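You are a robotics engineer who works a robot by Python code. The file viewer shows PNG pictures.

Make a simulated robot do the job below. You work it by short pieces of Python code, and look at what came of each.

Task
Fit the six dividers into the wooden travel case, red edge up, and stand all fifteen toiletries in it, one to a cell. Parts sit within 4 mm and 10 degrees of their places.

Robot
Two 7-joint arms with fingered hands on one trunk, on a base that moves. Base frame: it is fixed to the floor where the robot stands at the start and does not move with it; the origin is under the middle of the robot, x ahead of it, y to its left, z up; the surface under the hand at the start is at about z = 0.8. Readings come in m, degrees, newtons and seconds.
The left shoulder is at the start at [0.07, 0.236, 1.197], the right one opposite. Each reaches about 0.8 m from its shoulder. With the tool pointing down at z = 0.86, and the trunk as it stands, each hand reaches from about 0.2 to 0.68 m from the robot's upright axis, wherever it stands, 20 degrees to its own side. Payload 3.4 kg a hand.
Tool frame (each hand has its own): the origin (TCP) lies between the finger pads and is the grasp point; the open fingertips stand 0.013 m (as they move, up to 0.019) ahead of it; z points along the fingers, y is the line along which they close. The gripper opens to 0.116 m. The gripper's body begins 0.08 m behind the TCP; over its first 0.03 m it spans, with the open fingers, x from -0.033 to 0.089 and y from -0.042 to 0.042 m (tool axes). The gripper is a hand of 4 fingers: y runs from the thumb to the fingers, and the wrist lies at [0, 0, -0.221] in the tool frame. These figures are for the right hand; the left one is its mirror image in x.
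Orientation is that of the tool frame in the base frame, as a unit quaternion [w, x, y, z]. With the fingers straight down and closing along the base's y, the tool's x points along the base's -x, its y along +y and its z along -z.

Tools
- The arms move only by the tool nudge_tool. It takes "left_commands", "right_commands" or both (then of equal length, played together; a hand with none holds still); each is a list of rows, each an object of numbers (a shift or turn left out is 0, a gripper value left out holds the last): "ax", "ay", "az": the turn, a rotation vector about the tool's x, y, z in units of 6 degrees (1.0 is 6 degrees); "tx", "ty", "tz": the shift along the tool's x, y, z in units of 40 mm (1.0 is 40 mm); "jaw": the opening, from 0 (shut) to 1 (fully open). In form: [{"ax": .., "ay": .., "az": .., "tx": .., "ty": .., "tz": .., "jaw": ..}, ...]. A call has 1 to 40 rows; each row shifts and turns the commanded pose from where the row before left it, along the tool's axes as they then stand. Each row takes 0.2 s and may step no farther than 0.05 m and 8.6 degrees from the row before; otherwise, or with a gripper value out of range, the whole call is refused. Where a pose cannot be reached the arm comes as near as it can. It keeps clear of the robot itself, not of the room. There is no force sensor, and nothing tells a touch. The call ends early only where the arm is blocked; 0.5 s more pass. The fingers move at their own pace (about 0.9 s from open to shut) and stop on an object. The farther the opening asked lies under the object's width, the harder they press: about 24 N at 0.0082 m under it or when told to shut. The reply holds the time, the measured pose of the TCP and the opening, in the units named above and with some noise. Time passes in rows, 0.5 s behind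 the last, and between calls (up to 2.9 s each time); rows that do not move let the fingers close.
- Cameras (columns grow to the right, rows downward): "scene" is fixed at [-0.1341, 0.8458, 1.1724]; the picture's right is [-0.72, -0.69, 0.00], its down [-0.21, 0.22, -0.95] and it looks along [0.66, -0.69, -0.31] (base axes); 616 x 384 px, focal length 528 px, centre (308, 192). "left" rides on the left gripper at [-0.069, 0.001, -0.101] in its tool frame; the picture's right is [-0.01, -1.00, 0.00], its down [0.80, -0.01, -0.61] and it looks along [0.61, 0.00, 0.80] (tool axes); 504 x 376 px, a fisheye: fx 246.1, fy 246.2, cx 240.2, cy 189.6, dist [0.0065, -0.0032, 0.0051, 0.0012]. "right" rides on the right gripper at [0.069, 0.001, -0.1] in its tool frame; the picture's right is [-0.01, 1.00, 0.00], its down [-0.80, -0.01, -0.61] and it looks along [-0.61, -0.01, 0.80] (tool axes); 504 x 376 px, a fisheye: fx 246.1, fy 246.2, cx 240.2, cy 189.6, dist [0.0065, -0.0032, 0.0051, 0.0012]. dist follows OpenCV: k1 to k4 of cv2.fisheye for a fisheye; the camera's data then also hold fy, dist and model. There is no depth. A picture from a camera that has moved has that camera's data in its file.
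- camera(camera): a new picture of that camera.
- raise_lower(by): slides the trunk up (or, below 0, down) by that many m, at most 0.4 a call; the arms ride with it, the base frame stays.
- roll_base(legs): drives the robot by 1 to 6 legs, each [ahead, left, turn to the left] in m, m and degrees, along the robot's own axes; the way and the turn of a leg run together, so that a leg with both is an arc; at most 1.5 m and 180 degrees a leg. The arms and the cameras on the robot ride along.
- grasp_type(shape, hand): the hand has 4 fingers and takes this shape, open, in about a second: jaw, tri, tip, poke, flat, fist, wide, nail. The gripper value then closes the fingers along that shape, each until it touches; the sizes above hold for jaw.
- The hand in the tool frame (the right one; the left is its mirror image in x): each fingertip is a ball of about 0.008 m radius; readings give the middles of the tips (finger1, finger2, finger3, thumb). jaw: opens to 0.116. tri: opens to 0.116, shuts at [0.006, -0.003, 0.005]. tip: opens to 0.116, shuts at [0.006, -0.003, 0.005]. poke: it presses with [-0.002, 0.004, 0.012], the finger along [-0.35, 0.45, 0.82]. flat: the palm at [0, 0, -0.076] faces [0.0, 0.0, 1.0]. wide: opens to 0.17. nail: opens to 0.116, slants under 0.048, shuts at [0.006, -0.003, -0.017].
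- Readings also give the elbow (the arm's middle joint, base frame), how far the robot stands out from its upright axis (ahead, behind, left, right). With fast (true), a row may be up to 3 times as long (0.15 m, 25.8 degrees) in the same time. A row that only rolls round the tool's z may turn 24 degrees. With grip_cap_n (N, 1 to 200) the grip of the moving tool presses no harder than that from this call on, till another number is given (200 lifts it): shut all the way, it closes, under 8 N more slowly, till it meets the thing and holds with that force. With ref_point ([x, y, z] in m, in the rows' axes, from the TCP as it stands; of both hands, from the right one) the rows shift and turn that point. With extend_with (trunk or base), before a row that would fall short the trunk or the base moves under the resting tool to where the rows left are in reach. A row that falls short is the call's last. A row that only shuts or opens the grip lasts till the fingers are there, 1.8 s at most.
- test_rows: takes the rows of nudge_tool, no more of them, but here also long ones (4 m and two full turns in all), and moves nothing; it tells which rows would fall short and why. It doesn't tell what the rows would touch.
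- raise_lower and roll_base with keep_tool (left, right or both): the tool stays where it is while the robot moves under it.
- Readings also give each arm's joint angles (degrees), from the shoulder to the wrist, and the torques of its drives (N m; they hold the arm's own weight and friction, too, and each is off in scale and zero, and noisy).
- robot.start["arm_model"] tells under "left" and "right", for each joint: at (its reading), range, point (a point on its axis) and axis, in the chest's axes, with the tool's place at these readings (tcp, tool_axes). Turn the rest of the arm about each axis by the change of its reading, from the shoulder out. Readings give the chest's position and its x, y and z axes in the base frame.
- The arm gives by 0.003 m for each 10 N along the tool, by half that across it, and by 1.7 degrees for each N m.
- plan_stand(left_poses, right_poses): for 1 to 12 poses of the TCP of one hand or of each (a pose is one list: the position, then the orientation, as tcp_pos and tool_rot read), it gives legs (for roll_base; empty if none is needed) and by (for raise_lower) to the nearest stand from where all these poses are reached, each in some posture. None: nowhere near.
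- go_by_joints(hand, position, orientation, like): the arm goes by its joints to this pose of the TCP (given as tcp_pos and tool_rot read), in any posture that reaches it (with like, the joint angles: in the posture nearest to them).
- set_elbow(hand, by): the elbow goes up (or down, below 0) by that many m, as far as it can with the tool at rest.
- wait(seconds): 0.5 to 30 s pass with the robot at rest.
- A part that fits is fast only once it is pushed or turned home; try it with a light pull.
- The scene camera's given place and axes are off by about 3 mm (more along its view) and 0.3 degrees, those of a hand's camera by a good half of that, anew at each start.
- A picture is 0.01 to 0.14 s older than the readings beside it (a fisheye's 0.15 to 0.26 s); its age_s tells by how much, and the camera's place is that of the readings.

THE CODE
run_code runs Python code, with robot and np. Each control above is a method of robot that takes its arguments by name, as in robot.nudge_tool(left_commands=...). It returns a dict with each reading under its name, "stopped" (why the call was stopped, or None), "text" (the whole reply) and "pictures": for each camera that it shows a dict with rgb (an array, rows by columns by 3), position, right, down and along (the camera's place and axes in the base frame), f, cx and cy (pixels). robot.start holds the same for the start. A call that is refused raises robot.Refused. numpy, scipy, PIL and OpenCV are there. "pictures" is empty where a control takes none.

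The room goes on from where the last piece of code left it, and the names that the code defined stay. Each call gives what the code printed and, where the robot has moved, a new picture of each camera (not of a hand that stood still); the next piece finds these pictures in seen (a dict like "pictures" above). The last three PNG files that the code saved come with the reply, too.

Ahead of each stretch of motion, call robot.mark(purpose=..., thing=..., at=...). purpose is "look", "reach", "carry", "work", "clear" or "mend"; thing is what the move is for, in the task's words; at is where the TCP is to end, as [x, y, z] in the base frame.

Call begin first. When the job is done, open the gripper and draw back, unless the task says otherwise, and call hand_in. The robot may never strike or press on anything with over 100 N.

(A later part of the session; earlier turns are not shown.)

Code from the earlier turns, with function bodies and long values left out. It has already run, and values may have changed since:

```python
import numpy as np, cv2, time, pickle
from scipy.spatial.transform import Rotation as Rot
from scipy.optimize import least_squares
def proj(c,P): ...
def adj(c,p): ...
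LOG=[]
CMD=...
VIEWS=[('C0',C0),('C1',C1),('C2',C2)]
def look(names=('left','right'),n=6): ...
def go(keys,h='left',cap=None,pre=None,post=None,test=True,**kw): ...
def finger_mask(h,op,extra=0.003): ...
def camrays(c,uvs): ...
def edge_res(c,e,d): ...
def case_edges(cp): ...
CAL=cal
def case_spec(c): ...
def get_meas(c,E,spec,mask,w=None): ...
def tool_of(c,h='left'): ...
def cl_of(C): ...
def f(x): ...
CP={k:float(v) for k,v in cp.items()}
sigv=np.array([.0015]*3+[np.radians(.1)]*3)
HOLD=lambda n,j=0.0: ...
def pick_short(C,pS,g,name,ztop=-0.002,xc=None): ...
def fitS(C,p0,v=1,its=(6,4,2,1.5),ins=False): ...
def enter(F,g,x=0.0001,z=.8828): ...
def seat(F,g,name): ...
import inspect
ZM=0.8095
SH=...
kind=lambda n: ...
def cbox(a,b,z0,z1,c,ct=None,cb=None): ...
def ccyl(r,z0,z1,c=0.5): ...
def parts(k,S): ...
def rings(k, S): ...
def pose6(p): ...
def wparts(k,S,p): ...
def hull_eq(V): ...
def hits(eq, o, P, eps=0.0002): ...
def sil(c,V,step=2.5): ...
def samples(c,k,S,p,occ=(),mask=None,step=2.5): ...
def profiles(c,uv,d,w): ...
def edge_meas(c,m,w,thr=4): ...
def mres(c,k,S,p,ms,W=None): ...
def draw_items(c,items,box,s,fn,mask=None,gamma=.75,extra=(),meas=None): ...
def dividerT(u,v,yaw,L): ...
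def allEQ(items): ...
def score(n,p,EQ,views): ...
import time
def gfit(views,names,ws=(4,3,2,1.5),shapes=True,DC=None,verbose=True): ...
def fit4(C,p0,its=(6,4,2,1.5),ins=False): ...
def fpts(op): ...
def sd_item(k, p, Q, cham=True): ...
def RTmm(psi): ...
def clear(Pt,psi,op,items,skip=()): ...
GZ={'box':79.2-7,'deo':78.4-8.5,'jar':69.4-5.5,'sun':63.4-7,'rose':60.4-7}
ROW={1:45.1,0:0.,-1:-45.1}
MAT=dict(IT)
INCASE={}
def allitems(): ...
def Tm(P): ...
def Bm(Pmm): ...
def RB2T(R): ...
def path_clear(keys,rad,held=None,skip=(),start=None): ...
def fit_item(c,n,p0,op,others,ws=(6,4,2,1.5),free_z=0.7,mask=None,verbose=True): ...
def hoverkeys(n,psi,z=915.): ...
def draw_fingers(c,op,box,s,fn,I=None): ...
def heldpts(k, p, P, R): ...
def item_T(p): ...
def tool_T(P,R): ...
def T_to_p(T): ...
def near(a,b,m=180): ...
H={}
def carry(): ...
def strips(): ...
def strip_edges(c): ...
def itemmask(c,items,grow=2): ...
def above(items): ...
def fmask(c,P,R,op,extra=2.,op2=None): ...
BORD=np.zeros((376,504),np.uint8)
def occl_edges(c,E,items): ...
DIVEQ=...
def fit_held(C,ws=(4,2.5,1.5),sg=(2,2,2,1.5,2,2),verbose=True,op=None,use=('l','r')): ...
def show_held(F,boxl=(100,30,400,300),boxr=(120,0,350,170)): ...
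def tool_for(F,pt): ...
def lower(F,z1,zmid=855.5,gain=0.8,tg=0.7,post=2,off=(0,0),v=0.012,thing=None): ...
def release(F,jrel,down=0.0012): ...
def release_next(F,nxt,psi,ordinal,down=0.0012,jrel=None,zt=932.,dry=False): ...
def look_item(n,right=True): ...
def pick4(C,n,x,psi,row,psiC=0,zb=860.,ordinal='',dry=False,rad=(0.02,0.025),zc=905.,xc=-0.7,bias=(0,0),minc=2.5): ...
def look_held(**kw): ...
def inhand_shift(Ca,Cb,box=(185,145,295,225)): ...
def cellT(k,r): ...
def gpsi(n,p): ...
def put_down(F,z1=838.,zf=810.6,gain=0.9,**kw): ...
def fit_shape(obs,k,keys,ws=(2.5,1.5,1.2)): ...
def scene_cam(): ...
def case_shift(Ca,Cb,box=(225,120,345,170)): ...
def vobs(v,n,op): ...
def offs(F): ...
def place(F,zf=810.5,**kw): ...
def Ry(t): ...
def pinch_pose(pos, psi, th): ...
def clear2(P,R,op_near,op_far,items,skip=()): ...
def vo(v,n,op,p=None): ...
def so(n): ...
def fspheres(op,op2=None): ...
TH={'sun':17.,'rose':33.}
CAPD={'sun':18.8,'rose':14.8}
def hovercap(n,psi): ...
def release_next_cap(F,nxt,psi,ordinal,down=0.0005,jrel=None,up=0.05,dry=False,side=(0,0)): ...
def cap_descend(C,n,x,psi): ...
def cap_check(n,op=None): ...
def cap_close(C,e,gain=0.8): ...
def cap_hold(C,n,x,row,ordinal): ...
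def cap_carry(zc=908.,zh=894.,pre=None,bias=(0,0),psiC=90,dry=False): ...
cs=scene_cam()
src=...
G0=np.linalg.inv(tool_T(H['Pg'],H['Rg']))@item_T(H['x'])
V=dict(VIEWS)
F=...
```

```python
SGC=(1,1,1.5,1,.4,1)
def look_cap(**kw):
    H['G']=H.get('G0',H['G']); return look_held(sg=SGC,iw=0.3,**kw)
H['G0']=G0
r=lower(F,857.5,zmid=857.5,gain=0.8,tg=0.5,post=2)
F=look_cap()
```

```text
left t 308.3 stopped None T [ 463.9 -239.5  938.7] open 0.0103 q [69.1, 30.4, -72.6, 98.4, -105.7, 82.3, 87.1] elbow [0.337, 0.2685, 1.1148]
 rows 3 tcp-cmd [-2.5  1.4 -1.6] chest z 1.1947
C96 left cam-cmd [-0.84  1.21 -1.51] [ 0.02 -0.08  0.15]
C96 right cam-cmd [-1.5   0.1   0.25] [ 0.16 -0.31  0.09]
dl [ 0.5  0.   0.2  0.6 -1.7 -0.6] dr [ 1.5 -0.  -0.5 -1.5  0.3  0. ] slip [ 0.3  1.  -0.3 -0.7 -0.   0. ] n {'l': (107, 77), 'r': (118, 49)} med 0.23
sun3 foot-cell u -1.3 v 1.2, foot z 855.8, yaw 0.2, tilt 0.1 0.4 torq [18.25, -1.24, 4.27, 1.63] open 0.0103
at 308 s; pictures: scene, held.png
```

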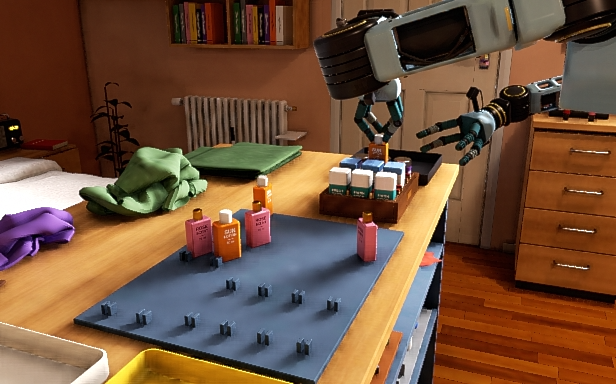

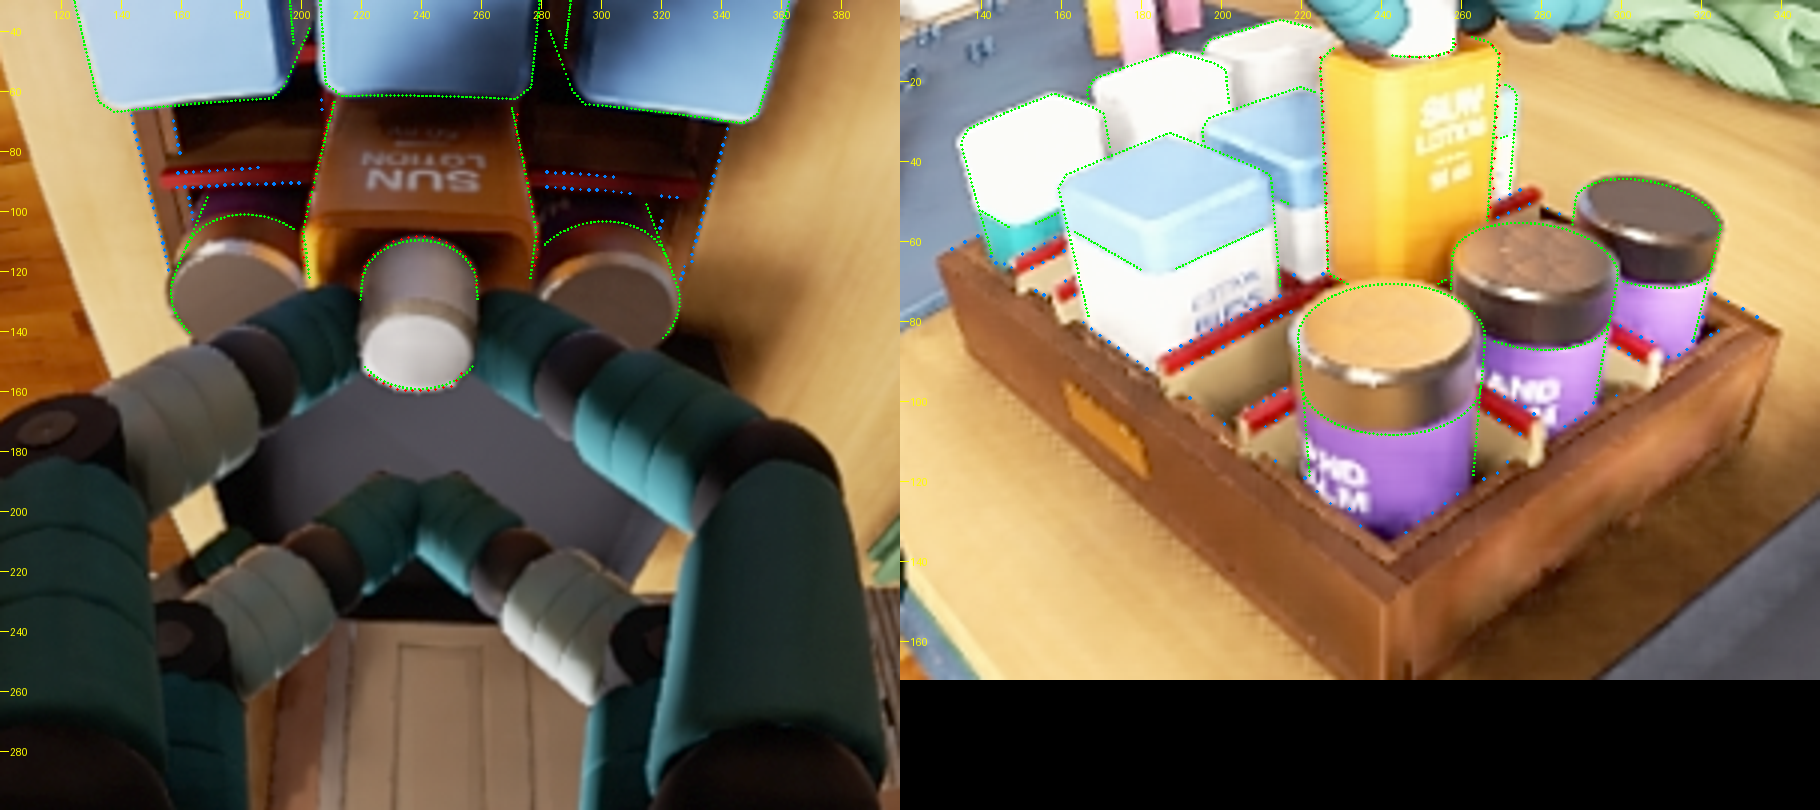

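```python
r=lower(F,844.,zmid=855.,gain=0.8,tg=0.3,post=2,v=0.006)
F=look_cap()
```

```text
left t 309.5 stopped None T [ 465.6 -240.8  927.3] open 0.0103 q [68.2, 30.1, -73.2, 97.4, -106.5, 81.1, 86.5] elbow [0.3364, 0.2654, 1.1089]
 rows 5 tcp-cmd [-1.  -0.   0.6] chest z 1.1947
C97 left cam-cmd [-0.72 -1.04  1.17] [0.   0.11 0.15]
C97 right cam-cmd [-1.5   0.1   0.25] [ 0.16 -0.31  0.09]
dl [ 1.7  0.2 -0.9  0.5 -0.6 -0.4] dr [ 1.5 -0.1 -0.5 -1.9  0.2  0.3] slip [ 0.3  0.9 -0.4 -0.6 -0.1  0.1] n {'l': (104, 71), 'r': (117, 39)} med 0.22
sun3 foot-cell u 0.4 v -0.0, foot z 845.6, yaw 0.2, tilt 0.2 0.4 torq [16.97, -0.28, 4.14, 1.79] open 0.0103
at 309 s; pictures: scene, left, held.png
```

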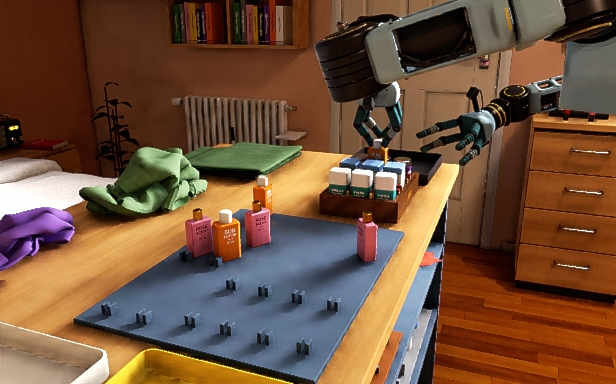

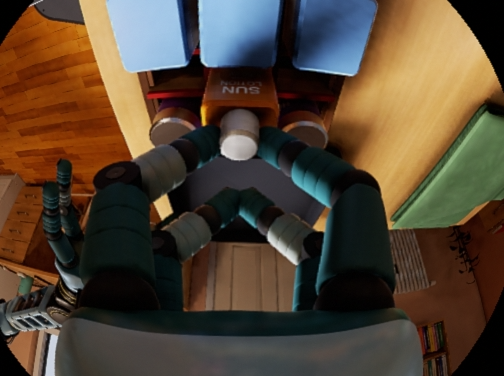

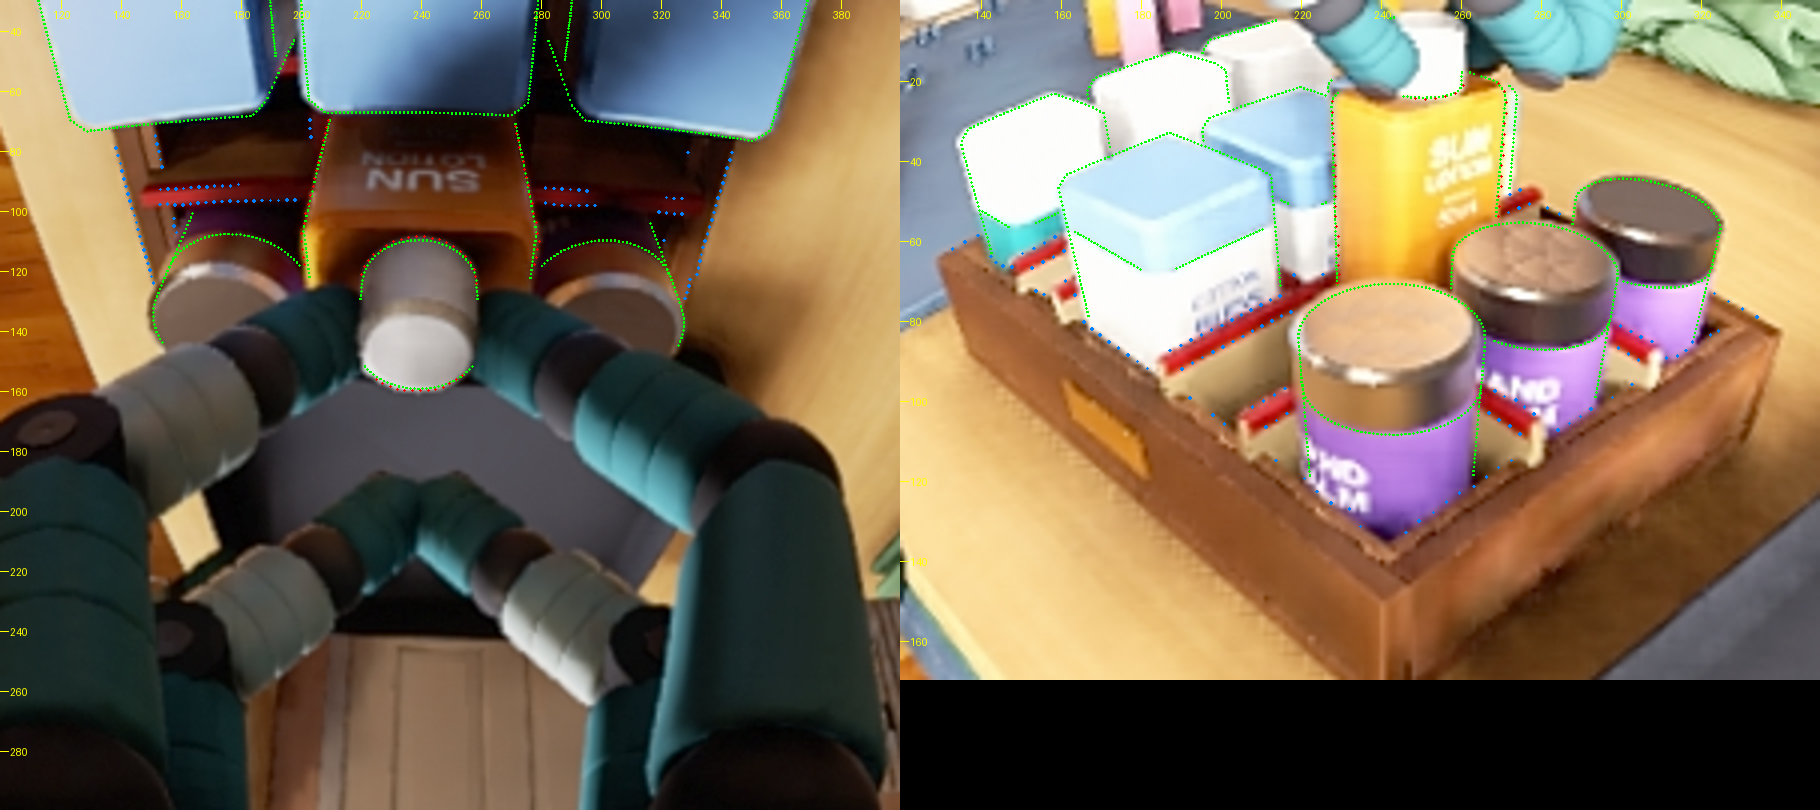

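```python
r=lower(F,810.3,zmid=838.,gain=0.5,tg=0.3,post=2)
F=look_cap()
```

```text
left t 311.4 stopped None T [ 467.1 -241.1  894. ] open 0.009 q [65.1, 29.8, -75.2, 95.8, -109.4, 77.4, 85.5] elbow [0.3342, 0.2625, 1.0947]
 rows 8 tcp-cmd [ 0.  -0.1  0.8] chest z 1.1947
C98 left cam-cmd [-2.09 -1.   -0.52] [ 0.12 -0.05  0.09]
C98 right cam-cmd [-1.41  0.06  0.15] [ 0.16 -0.31  0.09]
dl [ 2.2 -0.4 -0.8  0.2 -2.5  3.4] dr [ 1.7 -0.3 -0.8 -2.3 -0.2  0.2] slip [ 0.6  0.1 -0.9 -0.   0.   0.1] n {'l': (73, 26), 'r': (110, 11)} med 0.27
sun3 foot-cell u 0.4 v 0.2, foot z 809.5, yaw -0.0, tilt 0.8 0.2 torq [17.25, -0.49, 4.1, 2.58] open 0.009
at 311 s; pictures: scene, left, held.png
```

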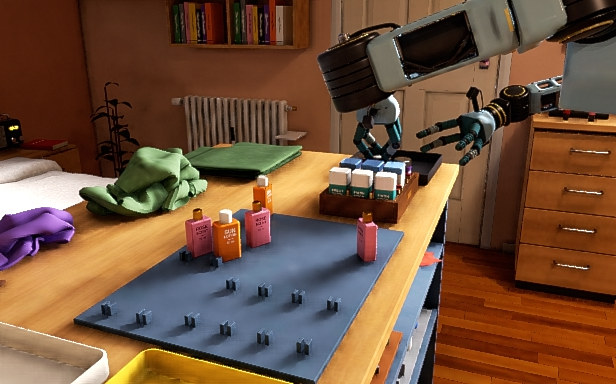

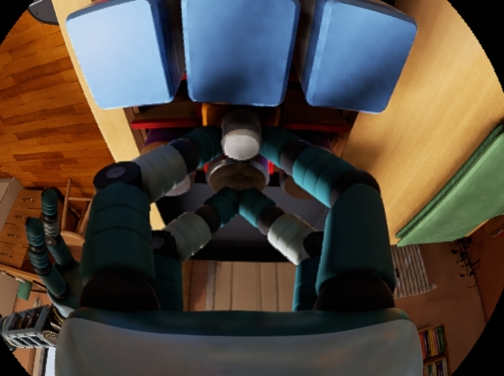

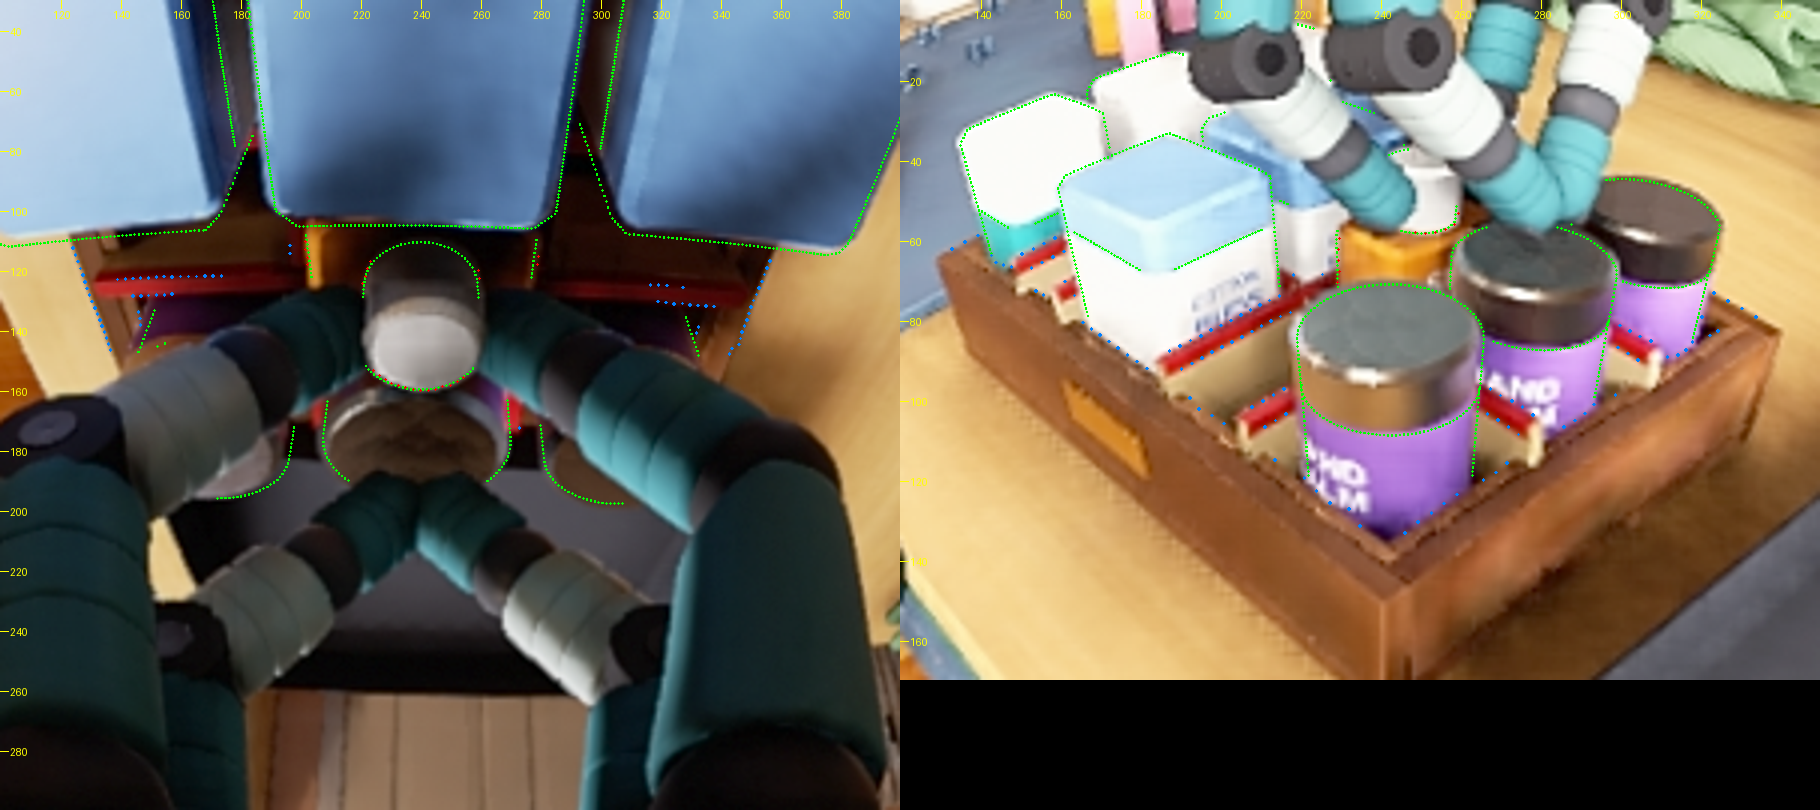

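```python
MAT['sun1']=[631.3,-10.5,90.5]; MAT['sun2']=[599.8,178.8,57.8]
r=release_next_cap(F,'sun2',147.8,'second',down=-0.0003,jrel=27/116,up=0.04)
if r: C,x=look_item('sun2')
```

```text
path (np.float64(7.9), 'jar2', array([ 467., -241.,  893.])) (np.float64(2.6), 'sun3', array([ 467., -241.,  893.]))
left t 312.9 stopped None T [ 465.7 -242.3  892.7] open 0.0271 q [65.2, 29.7, -75.2, 95.6, -109.3, 77.4, 85.3] elbow [0.3324, 0.2675, 1.0958]
 rows 2 tcp-cmd [-1.2 -1.3 -0.4] chest z 1.1947
left t 317.6 stopped None T [612.5 169.2 917.6] open 0.0319 q [51.7, 87.5, -62.0, 99.0, -93.9, 62.9, 91.2] elbow [0.1384, 0.4263, 1.1825]
 rows 18 tcp-cmd [-2.5 -0.7  0.4] chest z 1.1962
C99 left cam-cmd [-2.76 -0.43 -0.25] [ 0.16 -0.33 -0.25]
C99 right cam-cmd [-1.2   2.47 -0.19] [ 0.16 -0.26  0.21]
sun2 fit [598.1 178.5  57.4  -0.9] was [599.8 178.8  57.8] n 135 med 0.4
at 318 s; pictures: scene, left, item.png
```

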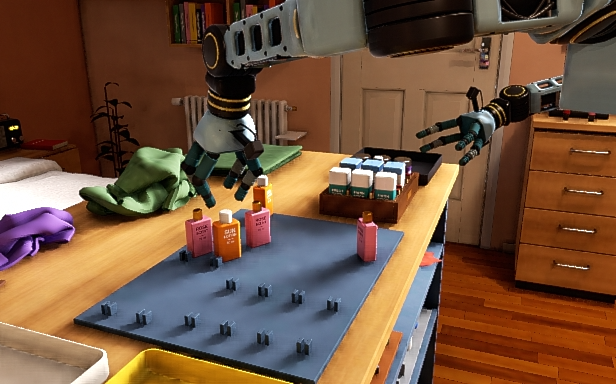

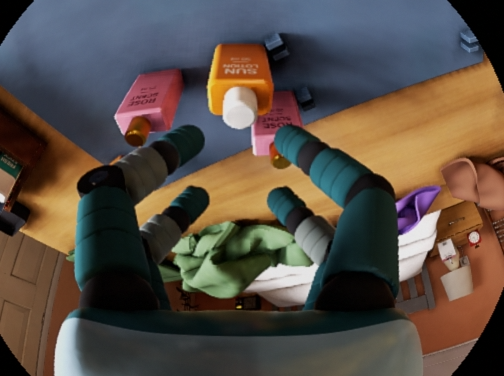

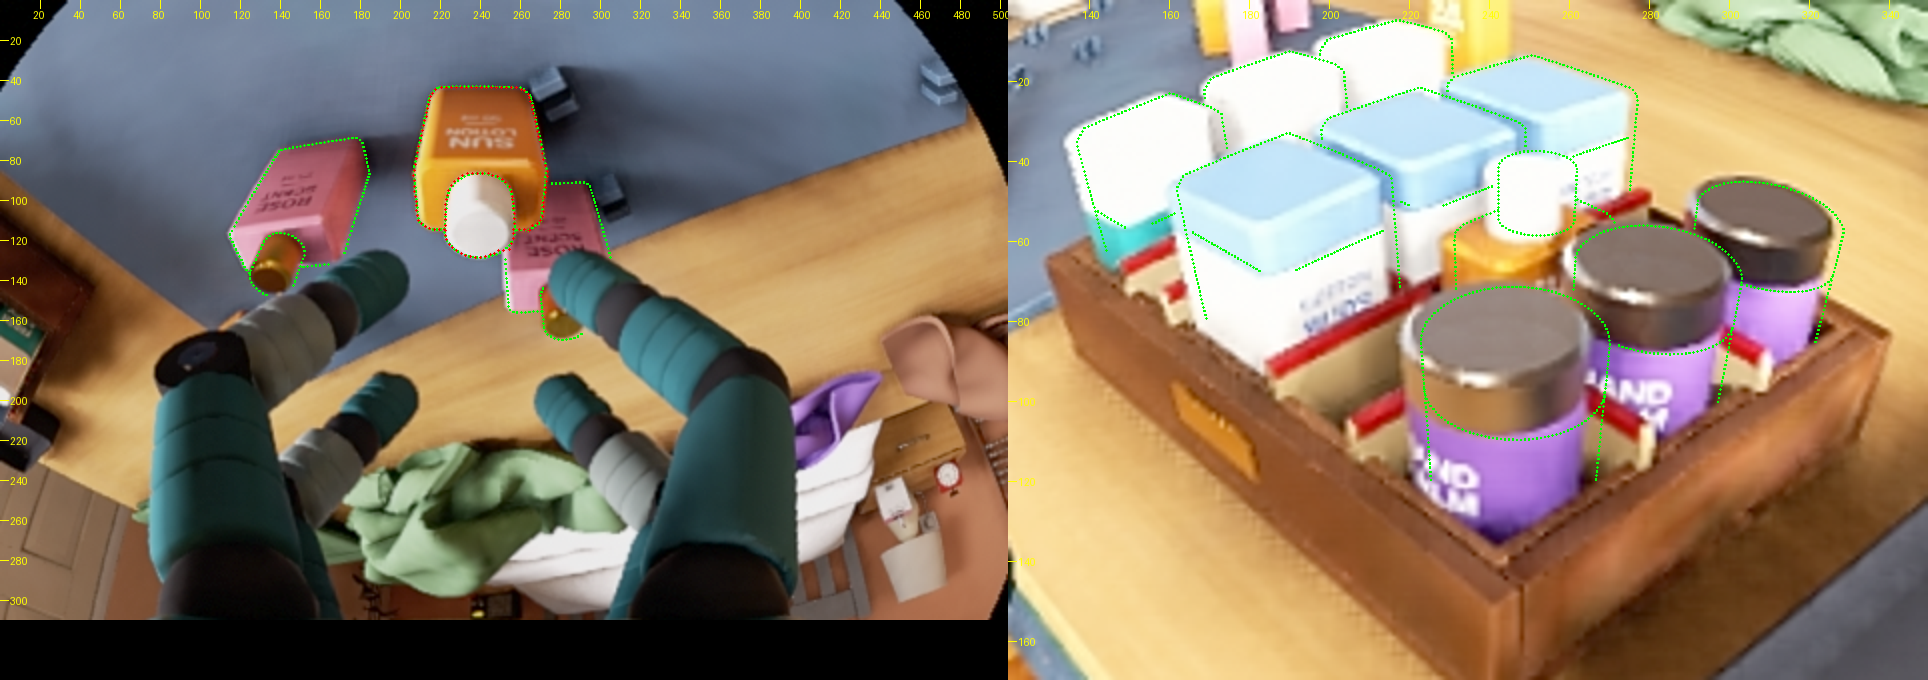

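```python
def cap_close(C,e,gain=0.8):
    P,R=tool_of(cl_of(C)); j=CMD['left'][2]; CMD['left']=[P,R,j]
    if np.linalg.norm(e)<0.0009: r=go([],post=HOLD(3,0.))
    else: r=go([(P+e*gain,R,j)],N=1,post=HOLD(3,0.))
    print(r['left_fingertips']); return r
def cap_grab(C,n,x,psi):
    cap_descend(C,n,x,psi); C,x,e=cap_check(n)
    assert np.linalg.norm(e)<0.005
    cap_close(C,e); return cap_check(n,op=(0,CAPD[kind(n)]-4))
C,x,e=cap_grab(C,'sun2',x,148)
```

```text
descent (np.float64(-0.5), 'rose3', array([613., 169., 891.])) 147.395920535595
Traceback (most recent call last):
  File "code142", line 10, in <module>
    C,x,e=cap_grab(C,'sun2',x,148)
          ~~~~~~~~^^^^^^^^^^^^^^^^
  File "code142", line 7, in cap_grab
    cap_descend(C,n,x,psi); C,x,e=cap_check(n)
    ~~~~~~~~~~~^^^^^^^^^^^
  File "code132", line 5, in cap_descend
    k1=[(Pg+[0,0,0.013],Rg,j),(Pg,Rg,j)]; a=path_clear(k1,0.006,skip=[n],start=(Pa,Ra,j)); print('descent',a,psi); assert a[0]>3
                                                                                                                          ^^^^^^
AssertionError
at 318 s; pictures: none, as the robot has not moved
```

```python
TH['sun']=27.
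def cap_descend(C,n,x,psi,j2=None):
    k=kind(n); Pa,Ra=tool_of(cl_of(C)); j=CMD['left'][2]; psi=near(x[2]+90,psi); j2=j2 or j
    Pg,Rg=pinch_pose((x[0],x[1],ZM*1e3+np.clip(x[3],-1.2,1.2)+GZ[k]),psi,TH[k]); MAT[n]=list(x[:3])
    k1=[(Pg+[0,0,0.013],Rg,j2),(Pg,Rg,j2)]; a=path_clear(k1,0.006,skip=[n],start=(Pa,Ra,j)); print('descent',a,psi); assert a[0]>3
    CMD['left']=[Pa,Ra,j]
    return go(k1,v=0.009,v0=0.006,v1=0.003,w=4,rad=0.006,post=HOLD(2,j2))
def cap_grab(C,n,x,psi,**kw):
    cap_descend(C,n,x,psi,**kw); C,x,e=cap_check(n)
    assert np.linalg.norm(e)<0.005
    cap_close(C,e); return cap_check(n,op=(0,CAPD[kind(n)]-4))
C,x,e=cap_grab(C,'sun2',x,148)
```

```text
descent (np.float64(5.8), 'rose3', array([612., 171., 894.])) 147.395920535595
left t 319.3 stopped None T [612.6 171.  893.3] open 0.0319 q [46.5, 93.1, -66.5, 102.7, -92.2, 43.0, 90.2] elbow [0.1161, 0.4309, 1.1963]
 rows 8 tcp-cmd [ 1.   0.4 -1. ] chest z 1.1962
C100 left cam-cmd [ 0.68  0.5  -0.57] [-0.19  0.11  0.28]
sun2 fit [598.  178.7  57.7  -2.1] was [598.1 178.5  57.4] n 159 med 0.38
cap - pinch (x,y,down) mm [-0.5  0.6  0.6]
left t 321.4 stopped None T [612.6 171.1 893. ] open 0.0098 q [46.4, 93.1, -66.5, 102.7, -92.3, 42.9, 90.2] elbow [0.1161, 0.4309, 1.1963]
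 rows 4 tcp-cmd [ 1.   0.2 -0.3] chest z 1.1962
[[-0.0185, 0.0154, 0.0042], [0.0197, 0.0052, 0.0032], [0.019, -0.0055, 0.0036], [-0.0192, -0.0123, 0.003]]
C101 left cam-cmd [0.61 0.31 0.28] [ 0.02 -0.   -0.  ]
sun2 fit [597.9 177.6  57.6  -1. ] was [598.1 178.5  57.4] n 121 med 0.56
cap - pinch (x,y,down) mm [ 0.1  1.6 -0.8]
at 321 s; pictures: scene, left, a.png
```

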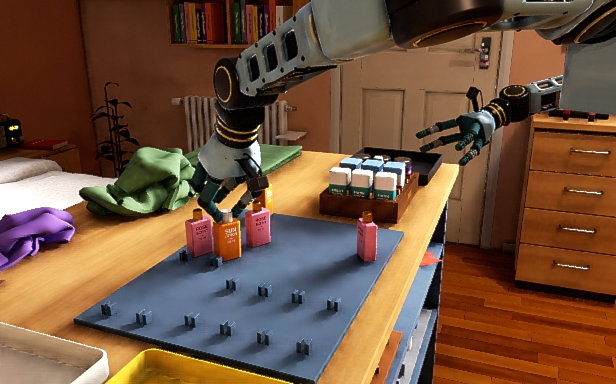

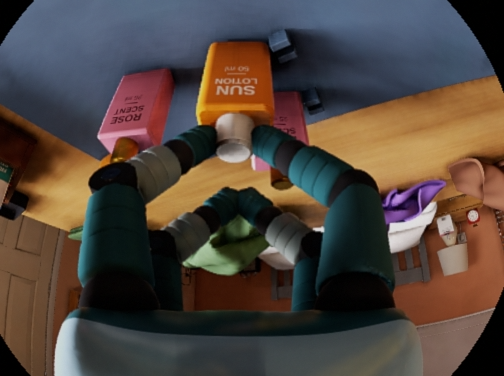

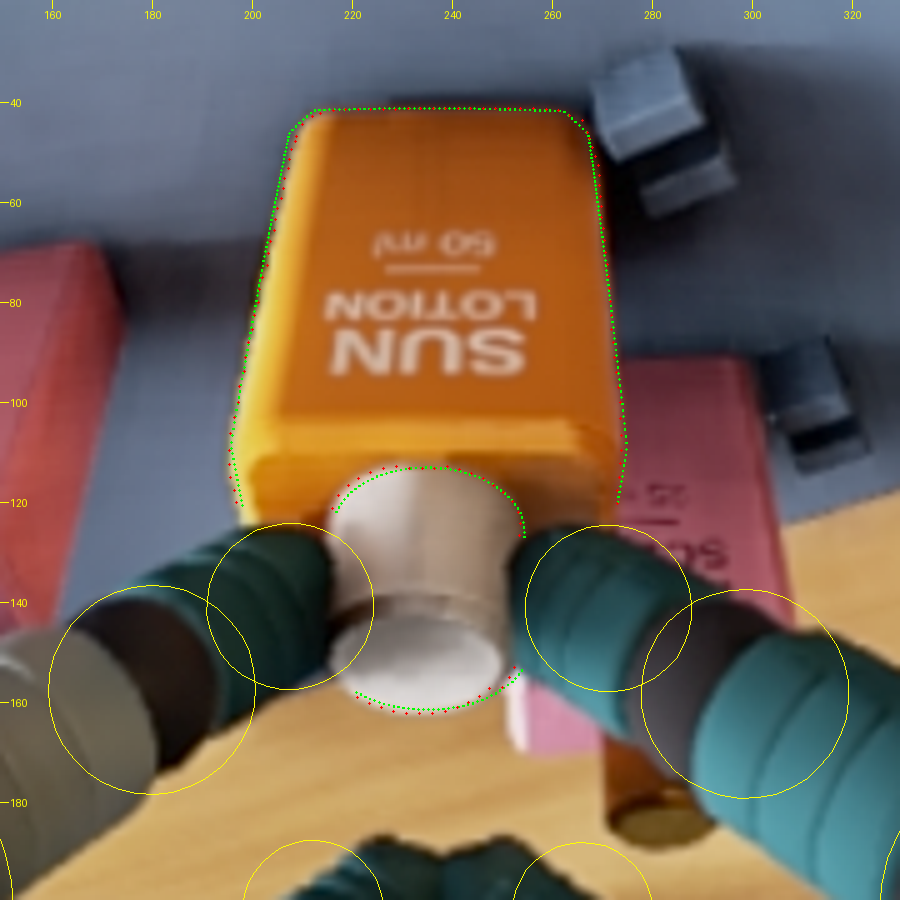

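```python
def fit6(C,n,x,op):
    c=cl_of(C); P,R=tool_of(c); m=fmask(c,P,R,op,1.)|BORD; k=kind(n); p0=np.r_[x[:4],0,0]; p=p0.copy()
    for w in (2.5,1.5):
        ms=[q for q in (edge_meas(c,q,w) for q in samples(c,k,SH[k],p,[],m,step=2.5)) if len(q['t'])]; wt=np.concatenate([np.clip(q['g']/15,.3,1) for q in ms])
        s_=least_squares(lambda p:np.r_[mres(c,k,SH[k],p,ms)*wt/.7*.4,(p-p0)/np.array([2,2,2,.7,1,1])],p,loss='soft_l1'); p=s_.x
    print('6dof',p.round(1)); return p
x6=fit6(C,'sun2',x,(0,15))
cap_hold(C,'sun2',x6,1,'second'); H['G0']=H['G']
r=cap_carry(bias=(1.5,0))
F=look_cap()
```

```text
6dof [598.4 178.4  58.4  -0.8   0.9  -0.8]
carry (np.float64(11.7), 'rose3', array([612., 171., 894.]))
left t 326.0 stopped None T [ 516.  -238.9  980. ] open 0.0098 q [69.9, 35.0, -66.7, 93.1, -97.9, 76.1, 75.3] elbow [0.3311, 0.2902, 1.1239]
 rows 19 tcp-cmd [ 0.4 -1.8  1.2] chest z 1.1935
C102 left cam-cmd [ 1.46 -1.7  -0.5 ] [-0.15  0.03  0.07]
C102 right cam-cmd [-0.91  1.03 -0.78] [ 0.16 -0.27  0.13]
dl [ 0.5 -0.3  0.8  0.7 -1.  -5.5] dr [ 2.2 -0.1 -1.9 -2.3 -0.6 -0.3] slip [ 0.4 -0.6  0.2 -0.2 -0.1 -0.2] n {'l': (61, 113), 'r': (118, 26)} med 0.24
sun2 foot-cell u 3.3 v -3.3, foot z 893.0, yaw -0.0, tilt -0.3 0.2 torq [17.78, 0.35, 4.49, 2.04] open 0.0098
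at 326 s; pictures: scene, left, held.png
```

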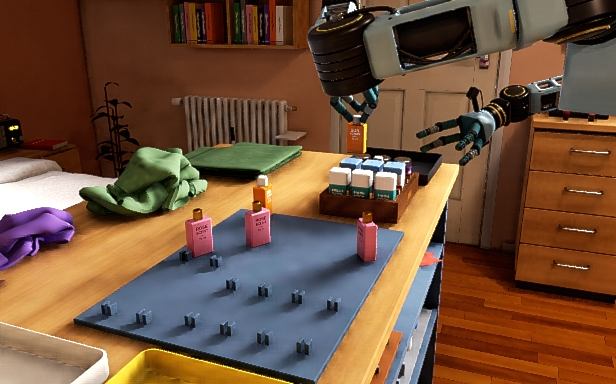

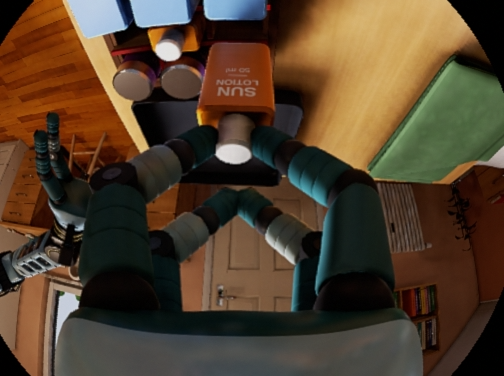

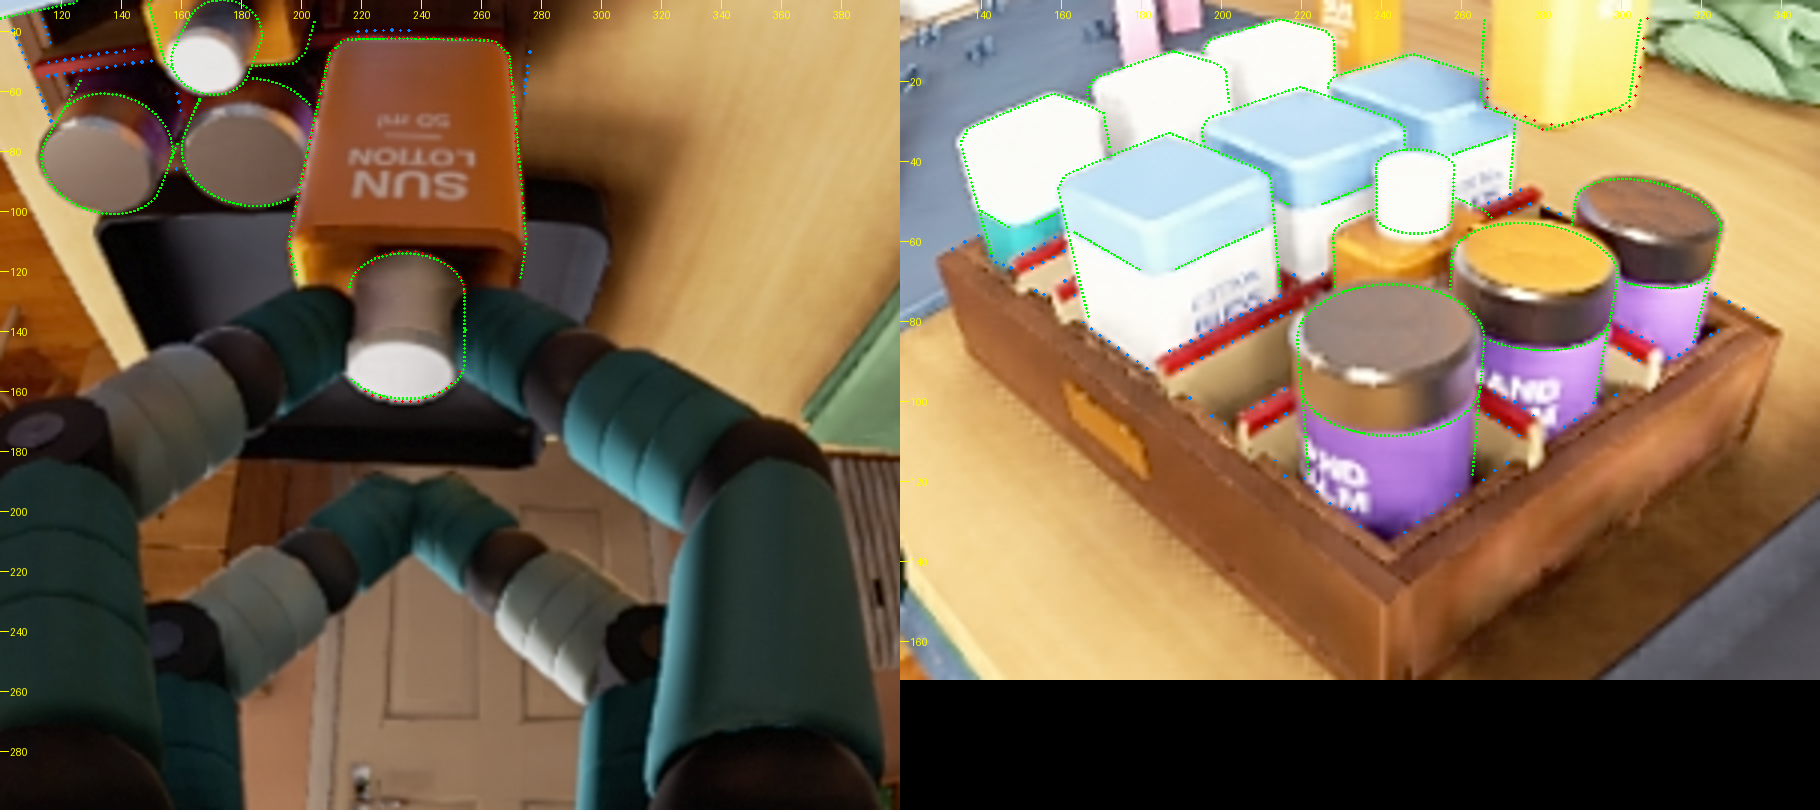

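```python
NOM={}
def fit_held2(C,ws=(4,2.5,1.5),sg=SGC,iw=0.3,lw=0.25,verbose=True,update=0.5,sl=0.7):
    n=H['n']; k=kind(n); op=H['op']; c0={'l':cl_of(C),'r':adj(C['right'],CAL['r'])}; EC=case_edges(CP); G0=H.get('G0',H['G']); L=list(INCASE); use=('l','r')
    def Gx(g):
        T=np.eye(4); T[:3,:3]=Rot.from_rotvec(np.radians(g[3:])).as_matrix(); T[:3,3]=g[:3]/1e3; o=np.eye(4); o[2,3]=GZ[k]/1e3
        return G0@o@T@np.linalg.inv(o)
    def state(x):
        cs={'l':adj(c0['l'],x[:6]/1e3),'r':adj(c0['r'],x[6:12]/1e3)}; P,R=tool_of(cs['l'])
        return cs,P,R,T_to_p(tool_T(P,R)@Gx(x[12:18])),{q:np.array(INCASE[q],float)+x[18+4*i:22+4*i] for i,q in enumerate(L)}
    x=np.zeros(18+4*len(L)); pri=np.r_[np.tile(sigv*1e3*1.4,2),sg,np.tile([sl,sl,1.2,.4],len(L))]
    for w in ws:
        cs,P,R,p,IC=state(x); ME=[]; MI={}; ML=[]; EQ=allEQ({**IC,n:p})
        for h in use:
            c=cs[h]; m=fmask(c,P,R,op)|BORD
            if h=='r': m=m|finger_mask('right',.116)
            E={**EC,**strip_edges(c)}; vis=occl_edges(c,E,{**IC,n:p})
            spec=[s_ for s_ in case_spec(c) if s_[0][0]!='t']+[(q,dict(chan=(1,-1.3,.3),pol=-8,thr=8,step=2.5),1) for q in E if q not in EC]
            for nm,uv,wt in get_meas(c,E,spec,m,w):
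                ok=vis(nm,uv)
                if nm in EC:
                    a,b=E[nm]; Pq=a+(b-a)*np.linspace(0,1,100)[:,None]; Pq=Pq[np.linalg.norm(proj(c,Pq)[None]-uv[:,None],axis=2).argmin(1)]
                    for e in DIVEQ[:6]: ok&=~hits(e,c['position'],Pq+(c['position']-Pq)*.005,-0.001)
                if ok.sum(): ME.append((h,E[nm],uv[ok],wt,camrays(c,uv[ok]),nm))
            meas=lambda q,pp,st:[a for a in (edge_meas(c,a,w,thr=6) for a in samples(c,kind(q),SH[kind(q)],pp,[e for z in EQ if z!=q for e in EQ[z]]+DIVEQ,m,step=st)) if len(a['t'])]
            MI[h]=meas(n,p,2.5)
            for q in L:
                ms=meas(q,IC[q],4)
                if ms: ML.append((h,q,ms,np.concatenate([np.clip(a['g']/15,.3,1) for a in ms])))
        WT={h:np.concatenate([np.clip(q['g']/15,.3,1) for q in MI[h]]) if MI[h] else np.zeros(0) for h in use}
        def f(x):
            cs,P,R,p,IC=state(x)
            return np.concatenate([edge_res(cs[h],e,d)/.5*wt/np.sqrt(max(1,len(d)/6)) for h,e,uv,wt,d,nm in ME]+[mres(cs[h],k,SH[k],p,MI[h])*WT[h]/.7*iw for h in use]+[mres(cs[h],kind(q),SH[kind(q)],IC[q],ms)*wt/.7*lw for h,q,ms,wt in ML]+[x/pri])
        s_=least_squares(f,x,loss='soft_l1',max_nfev=6); x=s_.x
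    cs,P,R,p,IC=state(x); ce=cellT(k,H['row']); p[2]=near(p[2],ce[2])
    for q in L: INCASE[q]=list(np.array(INCASE[q])+(IC[q]-np.array(INCASE[q]))*update)
    F=dict(cl=cs['l'],cr=cs['r'],p=p,P=P,R=R,ME=ME,MI=MI,G=Gx(x[12:18]),x=x)
    if verbose:
        print('dl',x[:6].round(1),'dr',x[6:12].round(1),'slip',x[12:18].round(1),'n',{h:(sum(len(m[2]) for m in ME if m[0]==h),len(WT[h]),sum(len(m[3]) for m in ML if m[0]==h)) for h in use},'max lm',np.abs(x[18:]).reshape(-1,4).max(0).round(1))
        print(n,'foot-cell u %.1f v %.1f, foot z %.1f, yaw %.1f, tilt %.1f %.1f'%(p[0]-ce[0],p[1]-ce[1],p[3]+ZM*1e3,p[2]-ce[2],p[4],p[5]),'torq',LOG[-1]['left_joint torques'][:4],'open',LOG[-1]['left_opening'])
    return F
# settle the landmarks on the views taken while the first sun lotion was held
Hs=dict(H); keep=INCASE.pop('sun3'); V=dict(VIEWS); t0=time.time()
H.update(n='sun3',G0=G0,G=G0,row=0)
for v in ('C94','C95','C97'): fit_held2(V[v],update=0.7,sl=1.0)
H.update(Hs); INCASE['sun3']=keep
F=fit_held2(V['C102']); show_held(F,boxl=(100,0,400,270)); print(time.time()-t0)
print({q:np.round(np.array(p)-cellT(kind(q),min(ROW,key=lambda r_:abs(cellT(kind(q),r_)[0]-p[0]))),1).tolist() for q,p in INCASE.items()})
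def look_cap():
    C=look(('left','right')); F=fit_held2(C); show_held(F,boxl=(100,0,400,270)); return F
```

```text
dl [ 1.5 -1.3  0.8  1.1 -0.8 -1.7] dr [ 1.6 -0.3 -0.2 -1.5 -0.3 -0.3] slip [ 0.1  1.  -0.2 -0.7 -0.9 -0. ] n {'l': (128, 106, 145), 'r': (145, 43, 209)} max lm [0.9 1.1 0.4 0.3]
sun3 foot-cell u 3.2 v 1.4, foot z 891.2, yaw -0.3, tilt -0.4 -0.9 torq [17.78, 0.35, 4.49, 2.04] open 0.0098
dl [ 0.7  1.2  0.4  0.7 -1.   0.5] dr [ 1.7 -0.2 -0.2 -1.6 -0.3  0.2] slip [ 0.3  0.8 -0.5 -0.6 -0.   0. ] n {'l': (97, 75, 150), 'r': (121, 49, 201)} max lm [0.4 0.5 0.4 0.2]
sun3 foot-cell u -3.5 v -0.5, foot z 858.3, yaw 0.3, tilt -0.0 0.7 torq [17.78, 0.35, 4.49, 2.04] open 0.0098
dl [ 1.6  0.3 -0.9  0.9 -0.3 -0.5] dr [ 1.5 -0.2 -0.3 -2.  -0.   0.3] slip [ 0.3  0.8 -0.5 -0.6 -0.1  0.1] n {'l': (101, 72, 165), 'r': (118, 37, 201)} max lm [0.4 0.3 0.7 0.1]
sun3 foot-cell u 0.4 v -0.0, foot z 845.6, yaw 0.2, tilt 0.2 0.4 torq [17.78, 0.35, 4.49, 2.04] open 0.0098
dl [ 0.9 -0.3  0.9  1.  -1.4 -6.5] dr [ 2.2 -0.2 -1.6 -2.3 -0.8 -0.5] slip [ 0.4 -0.6  0.2 -0.2 -0.1 -0.2] n {'l': (61, 112, 163), 'r': (122, 28, 251)} max lm [1.2 0.3 0.2 0.2]
sun2 foot-cell u 3.5 v -3.4, foot z 892.9, yaw -0.0, tilt -0.3 0.3 torq [17.78, 0.35, 4.49, 2.04] open 0.0098
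92.42325162887573
{'box1': [0.6, 0.5, -0.7, -0.1], 'box3': [-0.8, 0.1, -0.1, -0.2], 'box2': [-0.3, 0.5, 0.9, -0.3], 'deo3': [0.0, 0.1, -0.0, 0.0], 'deo2': [0.8, -0.2, 0.0, 0.1], 'deo1': [-0.5, 0.7, 0.1, 0.2], 'jar1': [0.2, -0.2, -0.0, 0.3], 'jar2': [0.6, 0.2, 0.0, 0.3], 'jar3': [-0.7, 1.3, 0.1, 0.5], 'sun3': [-0.6, 0.0, 0.0, -0.1]}
at 326 s; pictures: held.png
```

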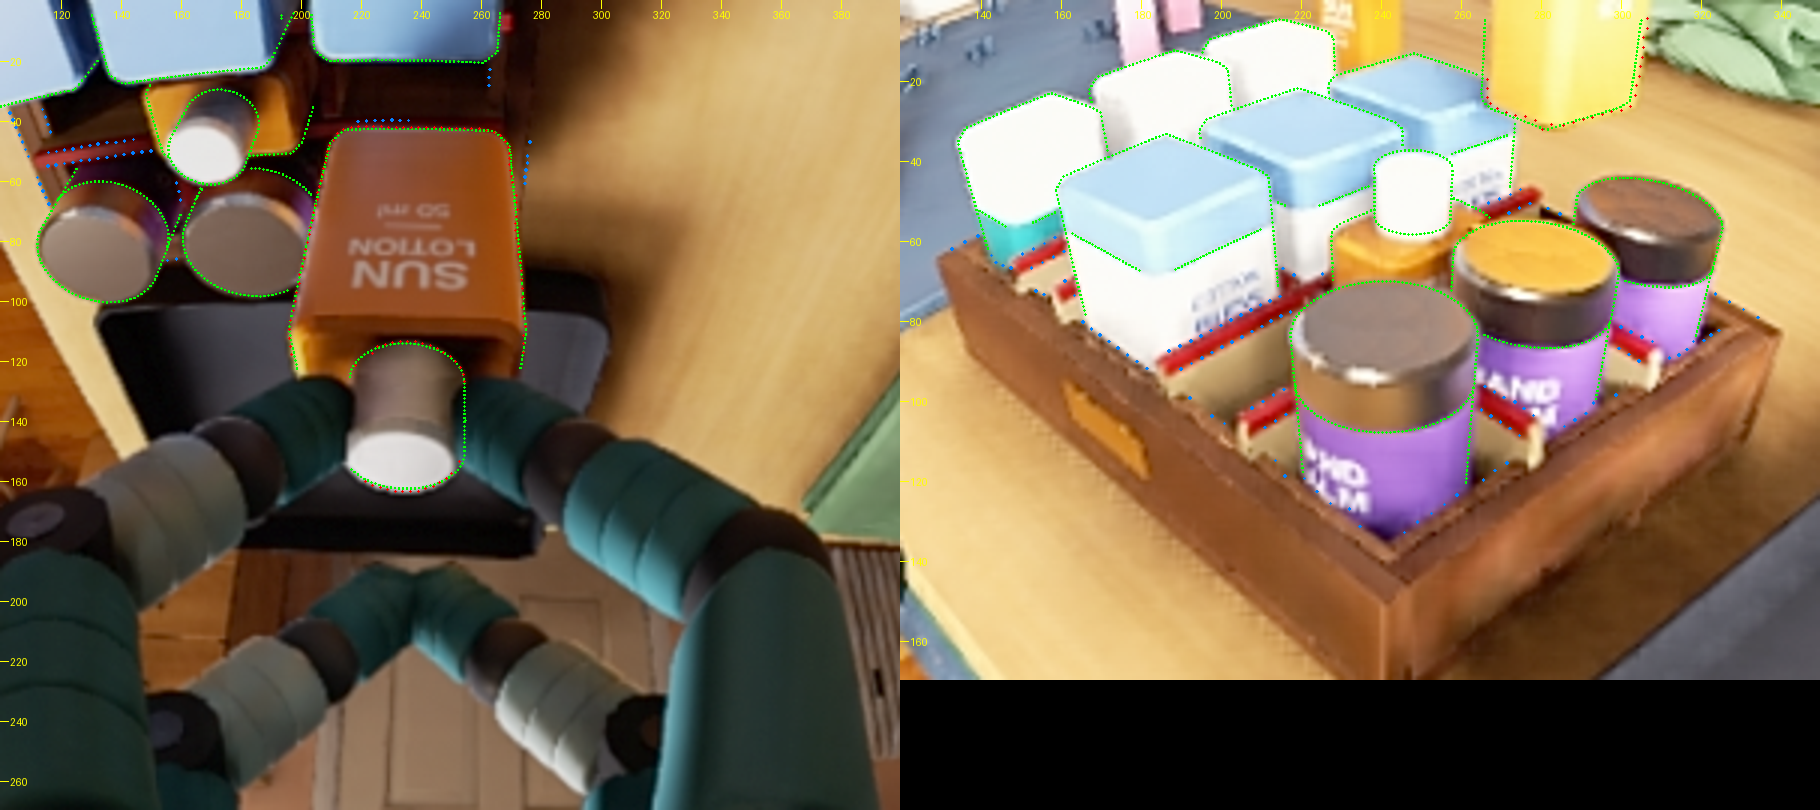

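```python
r=lower(F,858.5,zmid=885.,gain=0.78,tg=0.5,post=2)
F=look_cap()
```

```text
left t 327.6 stopped None T [ 513.6 -233.7  942.8] open 0.0098 q [66.4, 35.8, -68.3, 93.3, -100.1, 72.4, 74.0] elbow [0.3223, 0.2905, 1.1108]
 rows 8 tcp-cmd [-1.1  3.3 -0.2] chest z 1.1935
C103 left cam-cmd [0.56 2.98 0.46] [-0.24 -0.13 -0.21]
C103 right cam-cmd [-0.83  0.98 -0.8 ] [ 0.15 -0.26  0.12]
dl [ 0.4  1.4  0.6  0.3 -1.8 -0.8] dr [ 1.9 -0.1 -1.7 -1.8 -0.2 -0.6] slip [ 0.4 -1.  -0.1 -1.1  0.   0. ] n {'l': (60, 83, 210), 'r': (112, 34, 245)} max lm [0.9 0.3 0.6 0.2]
sun2 foot-cell u 1.6 v -0.7, foot z 859.6, yaw -0.1, tilt -1.3 0.2 torq [17.49, -0.5, 4.27, 1.93] open 0.0098
at 328 s; pictures: scene, left, held.png
```

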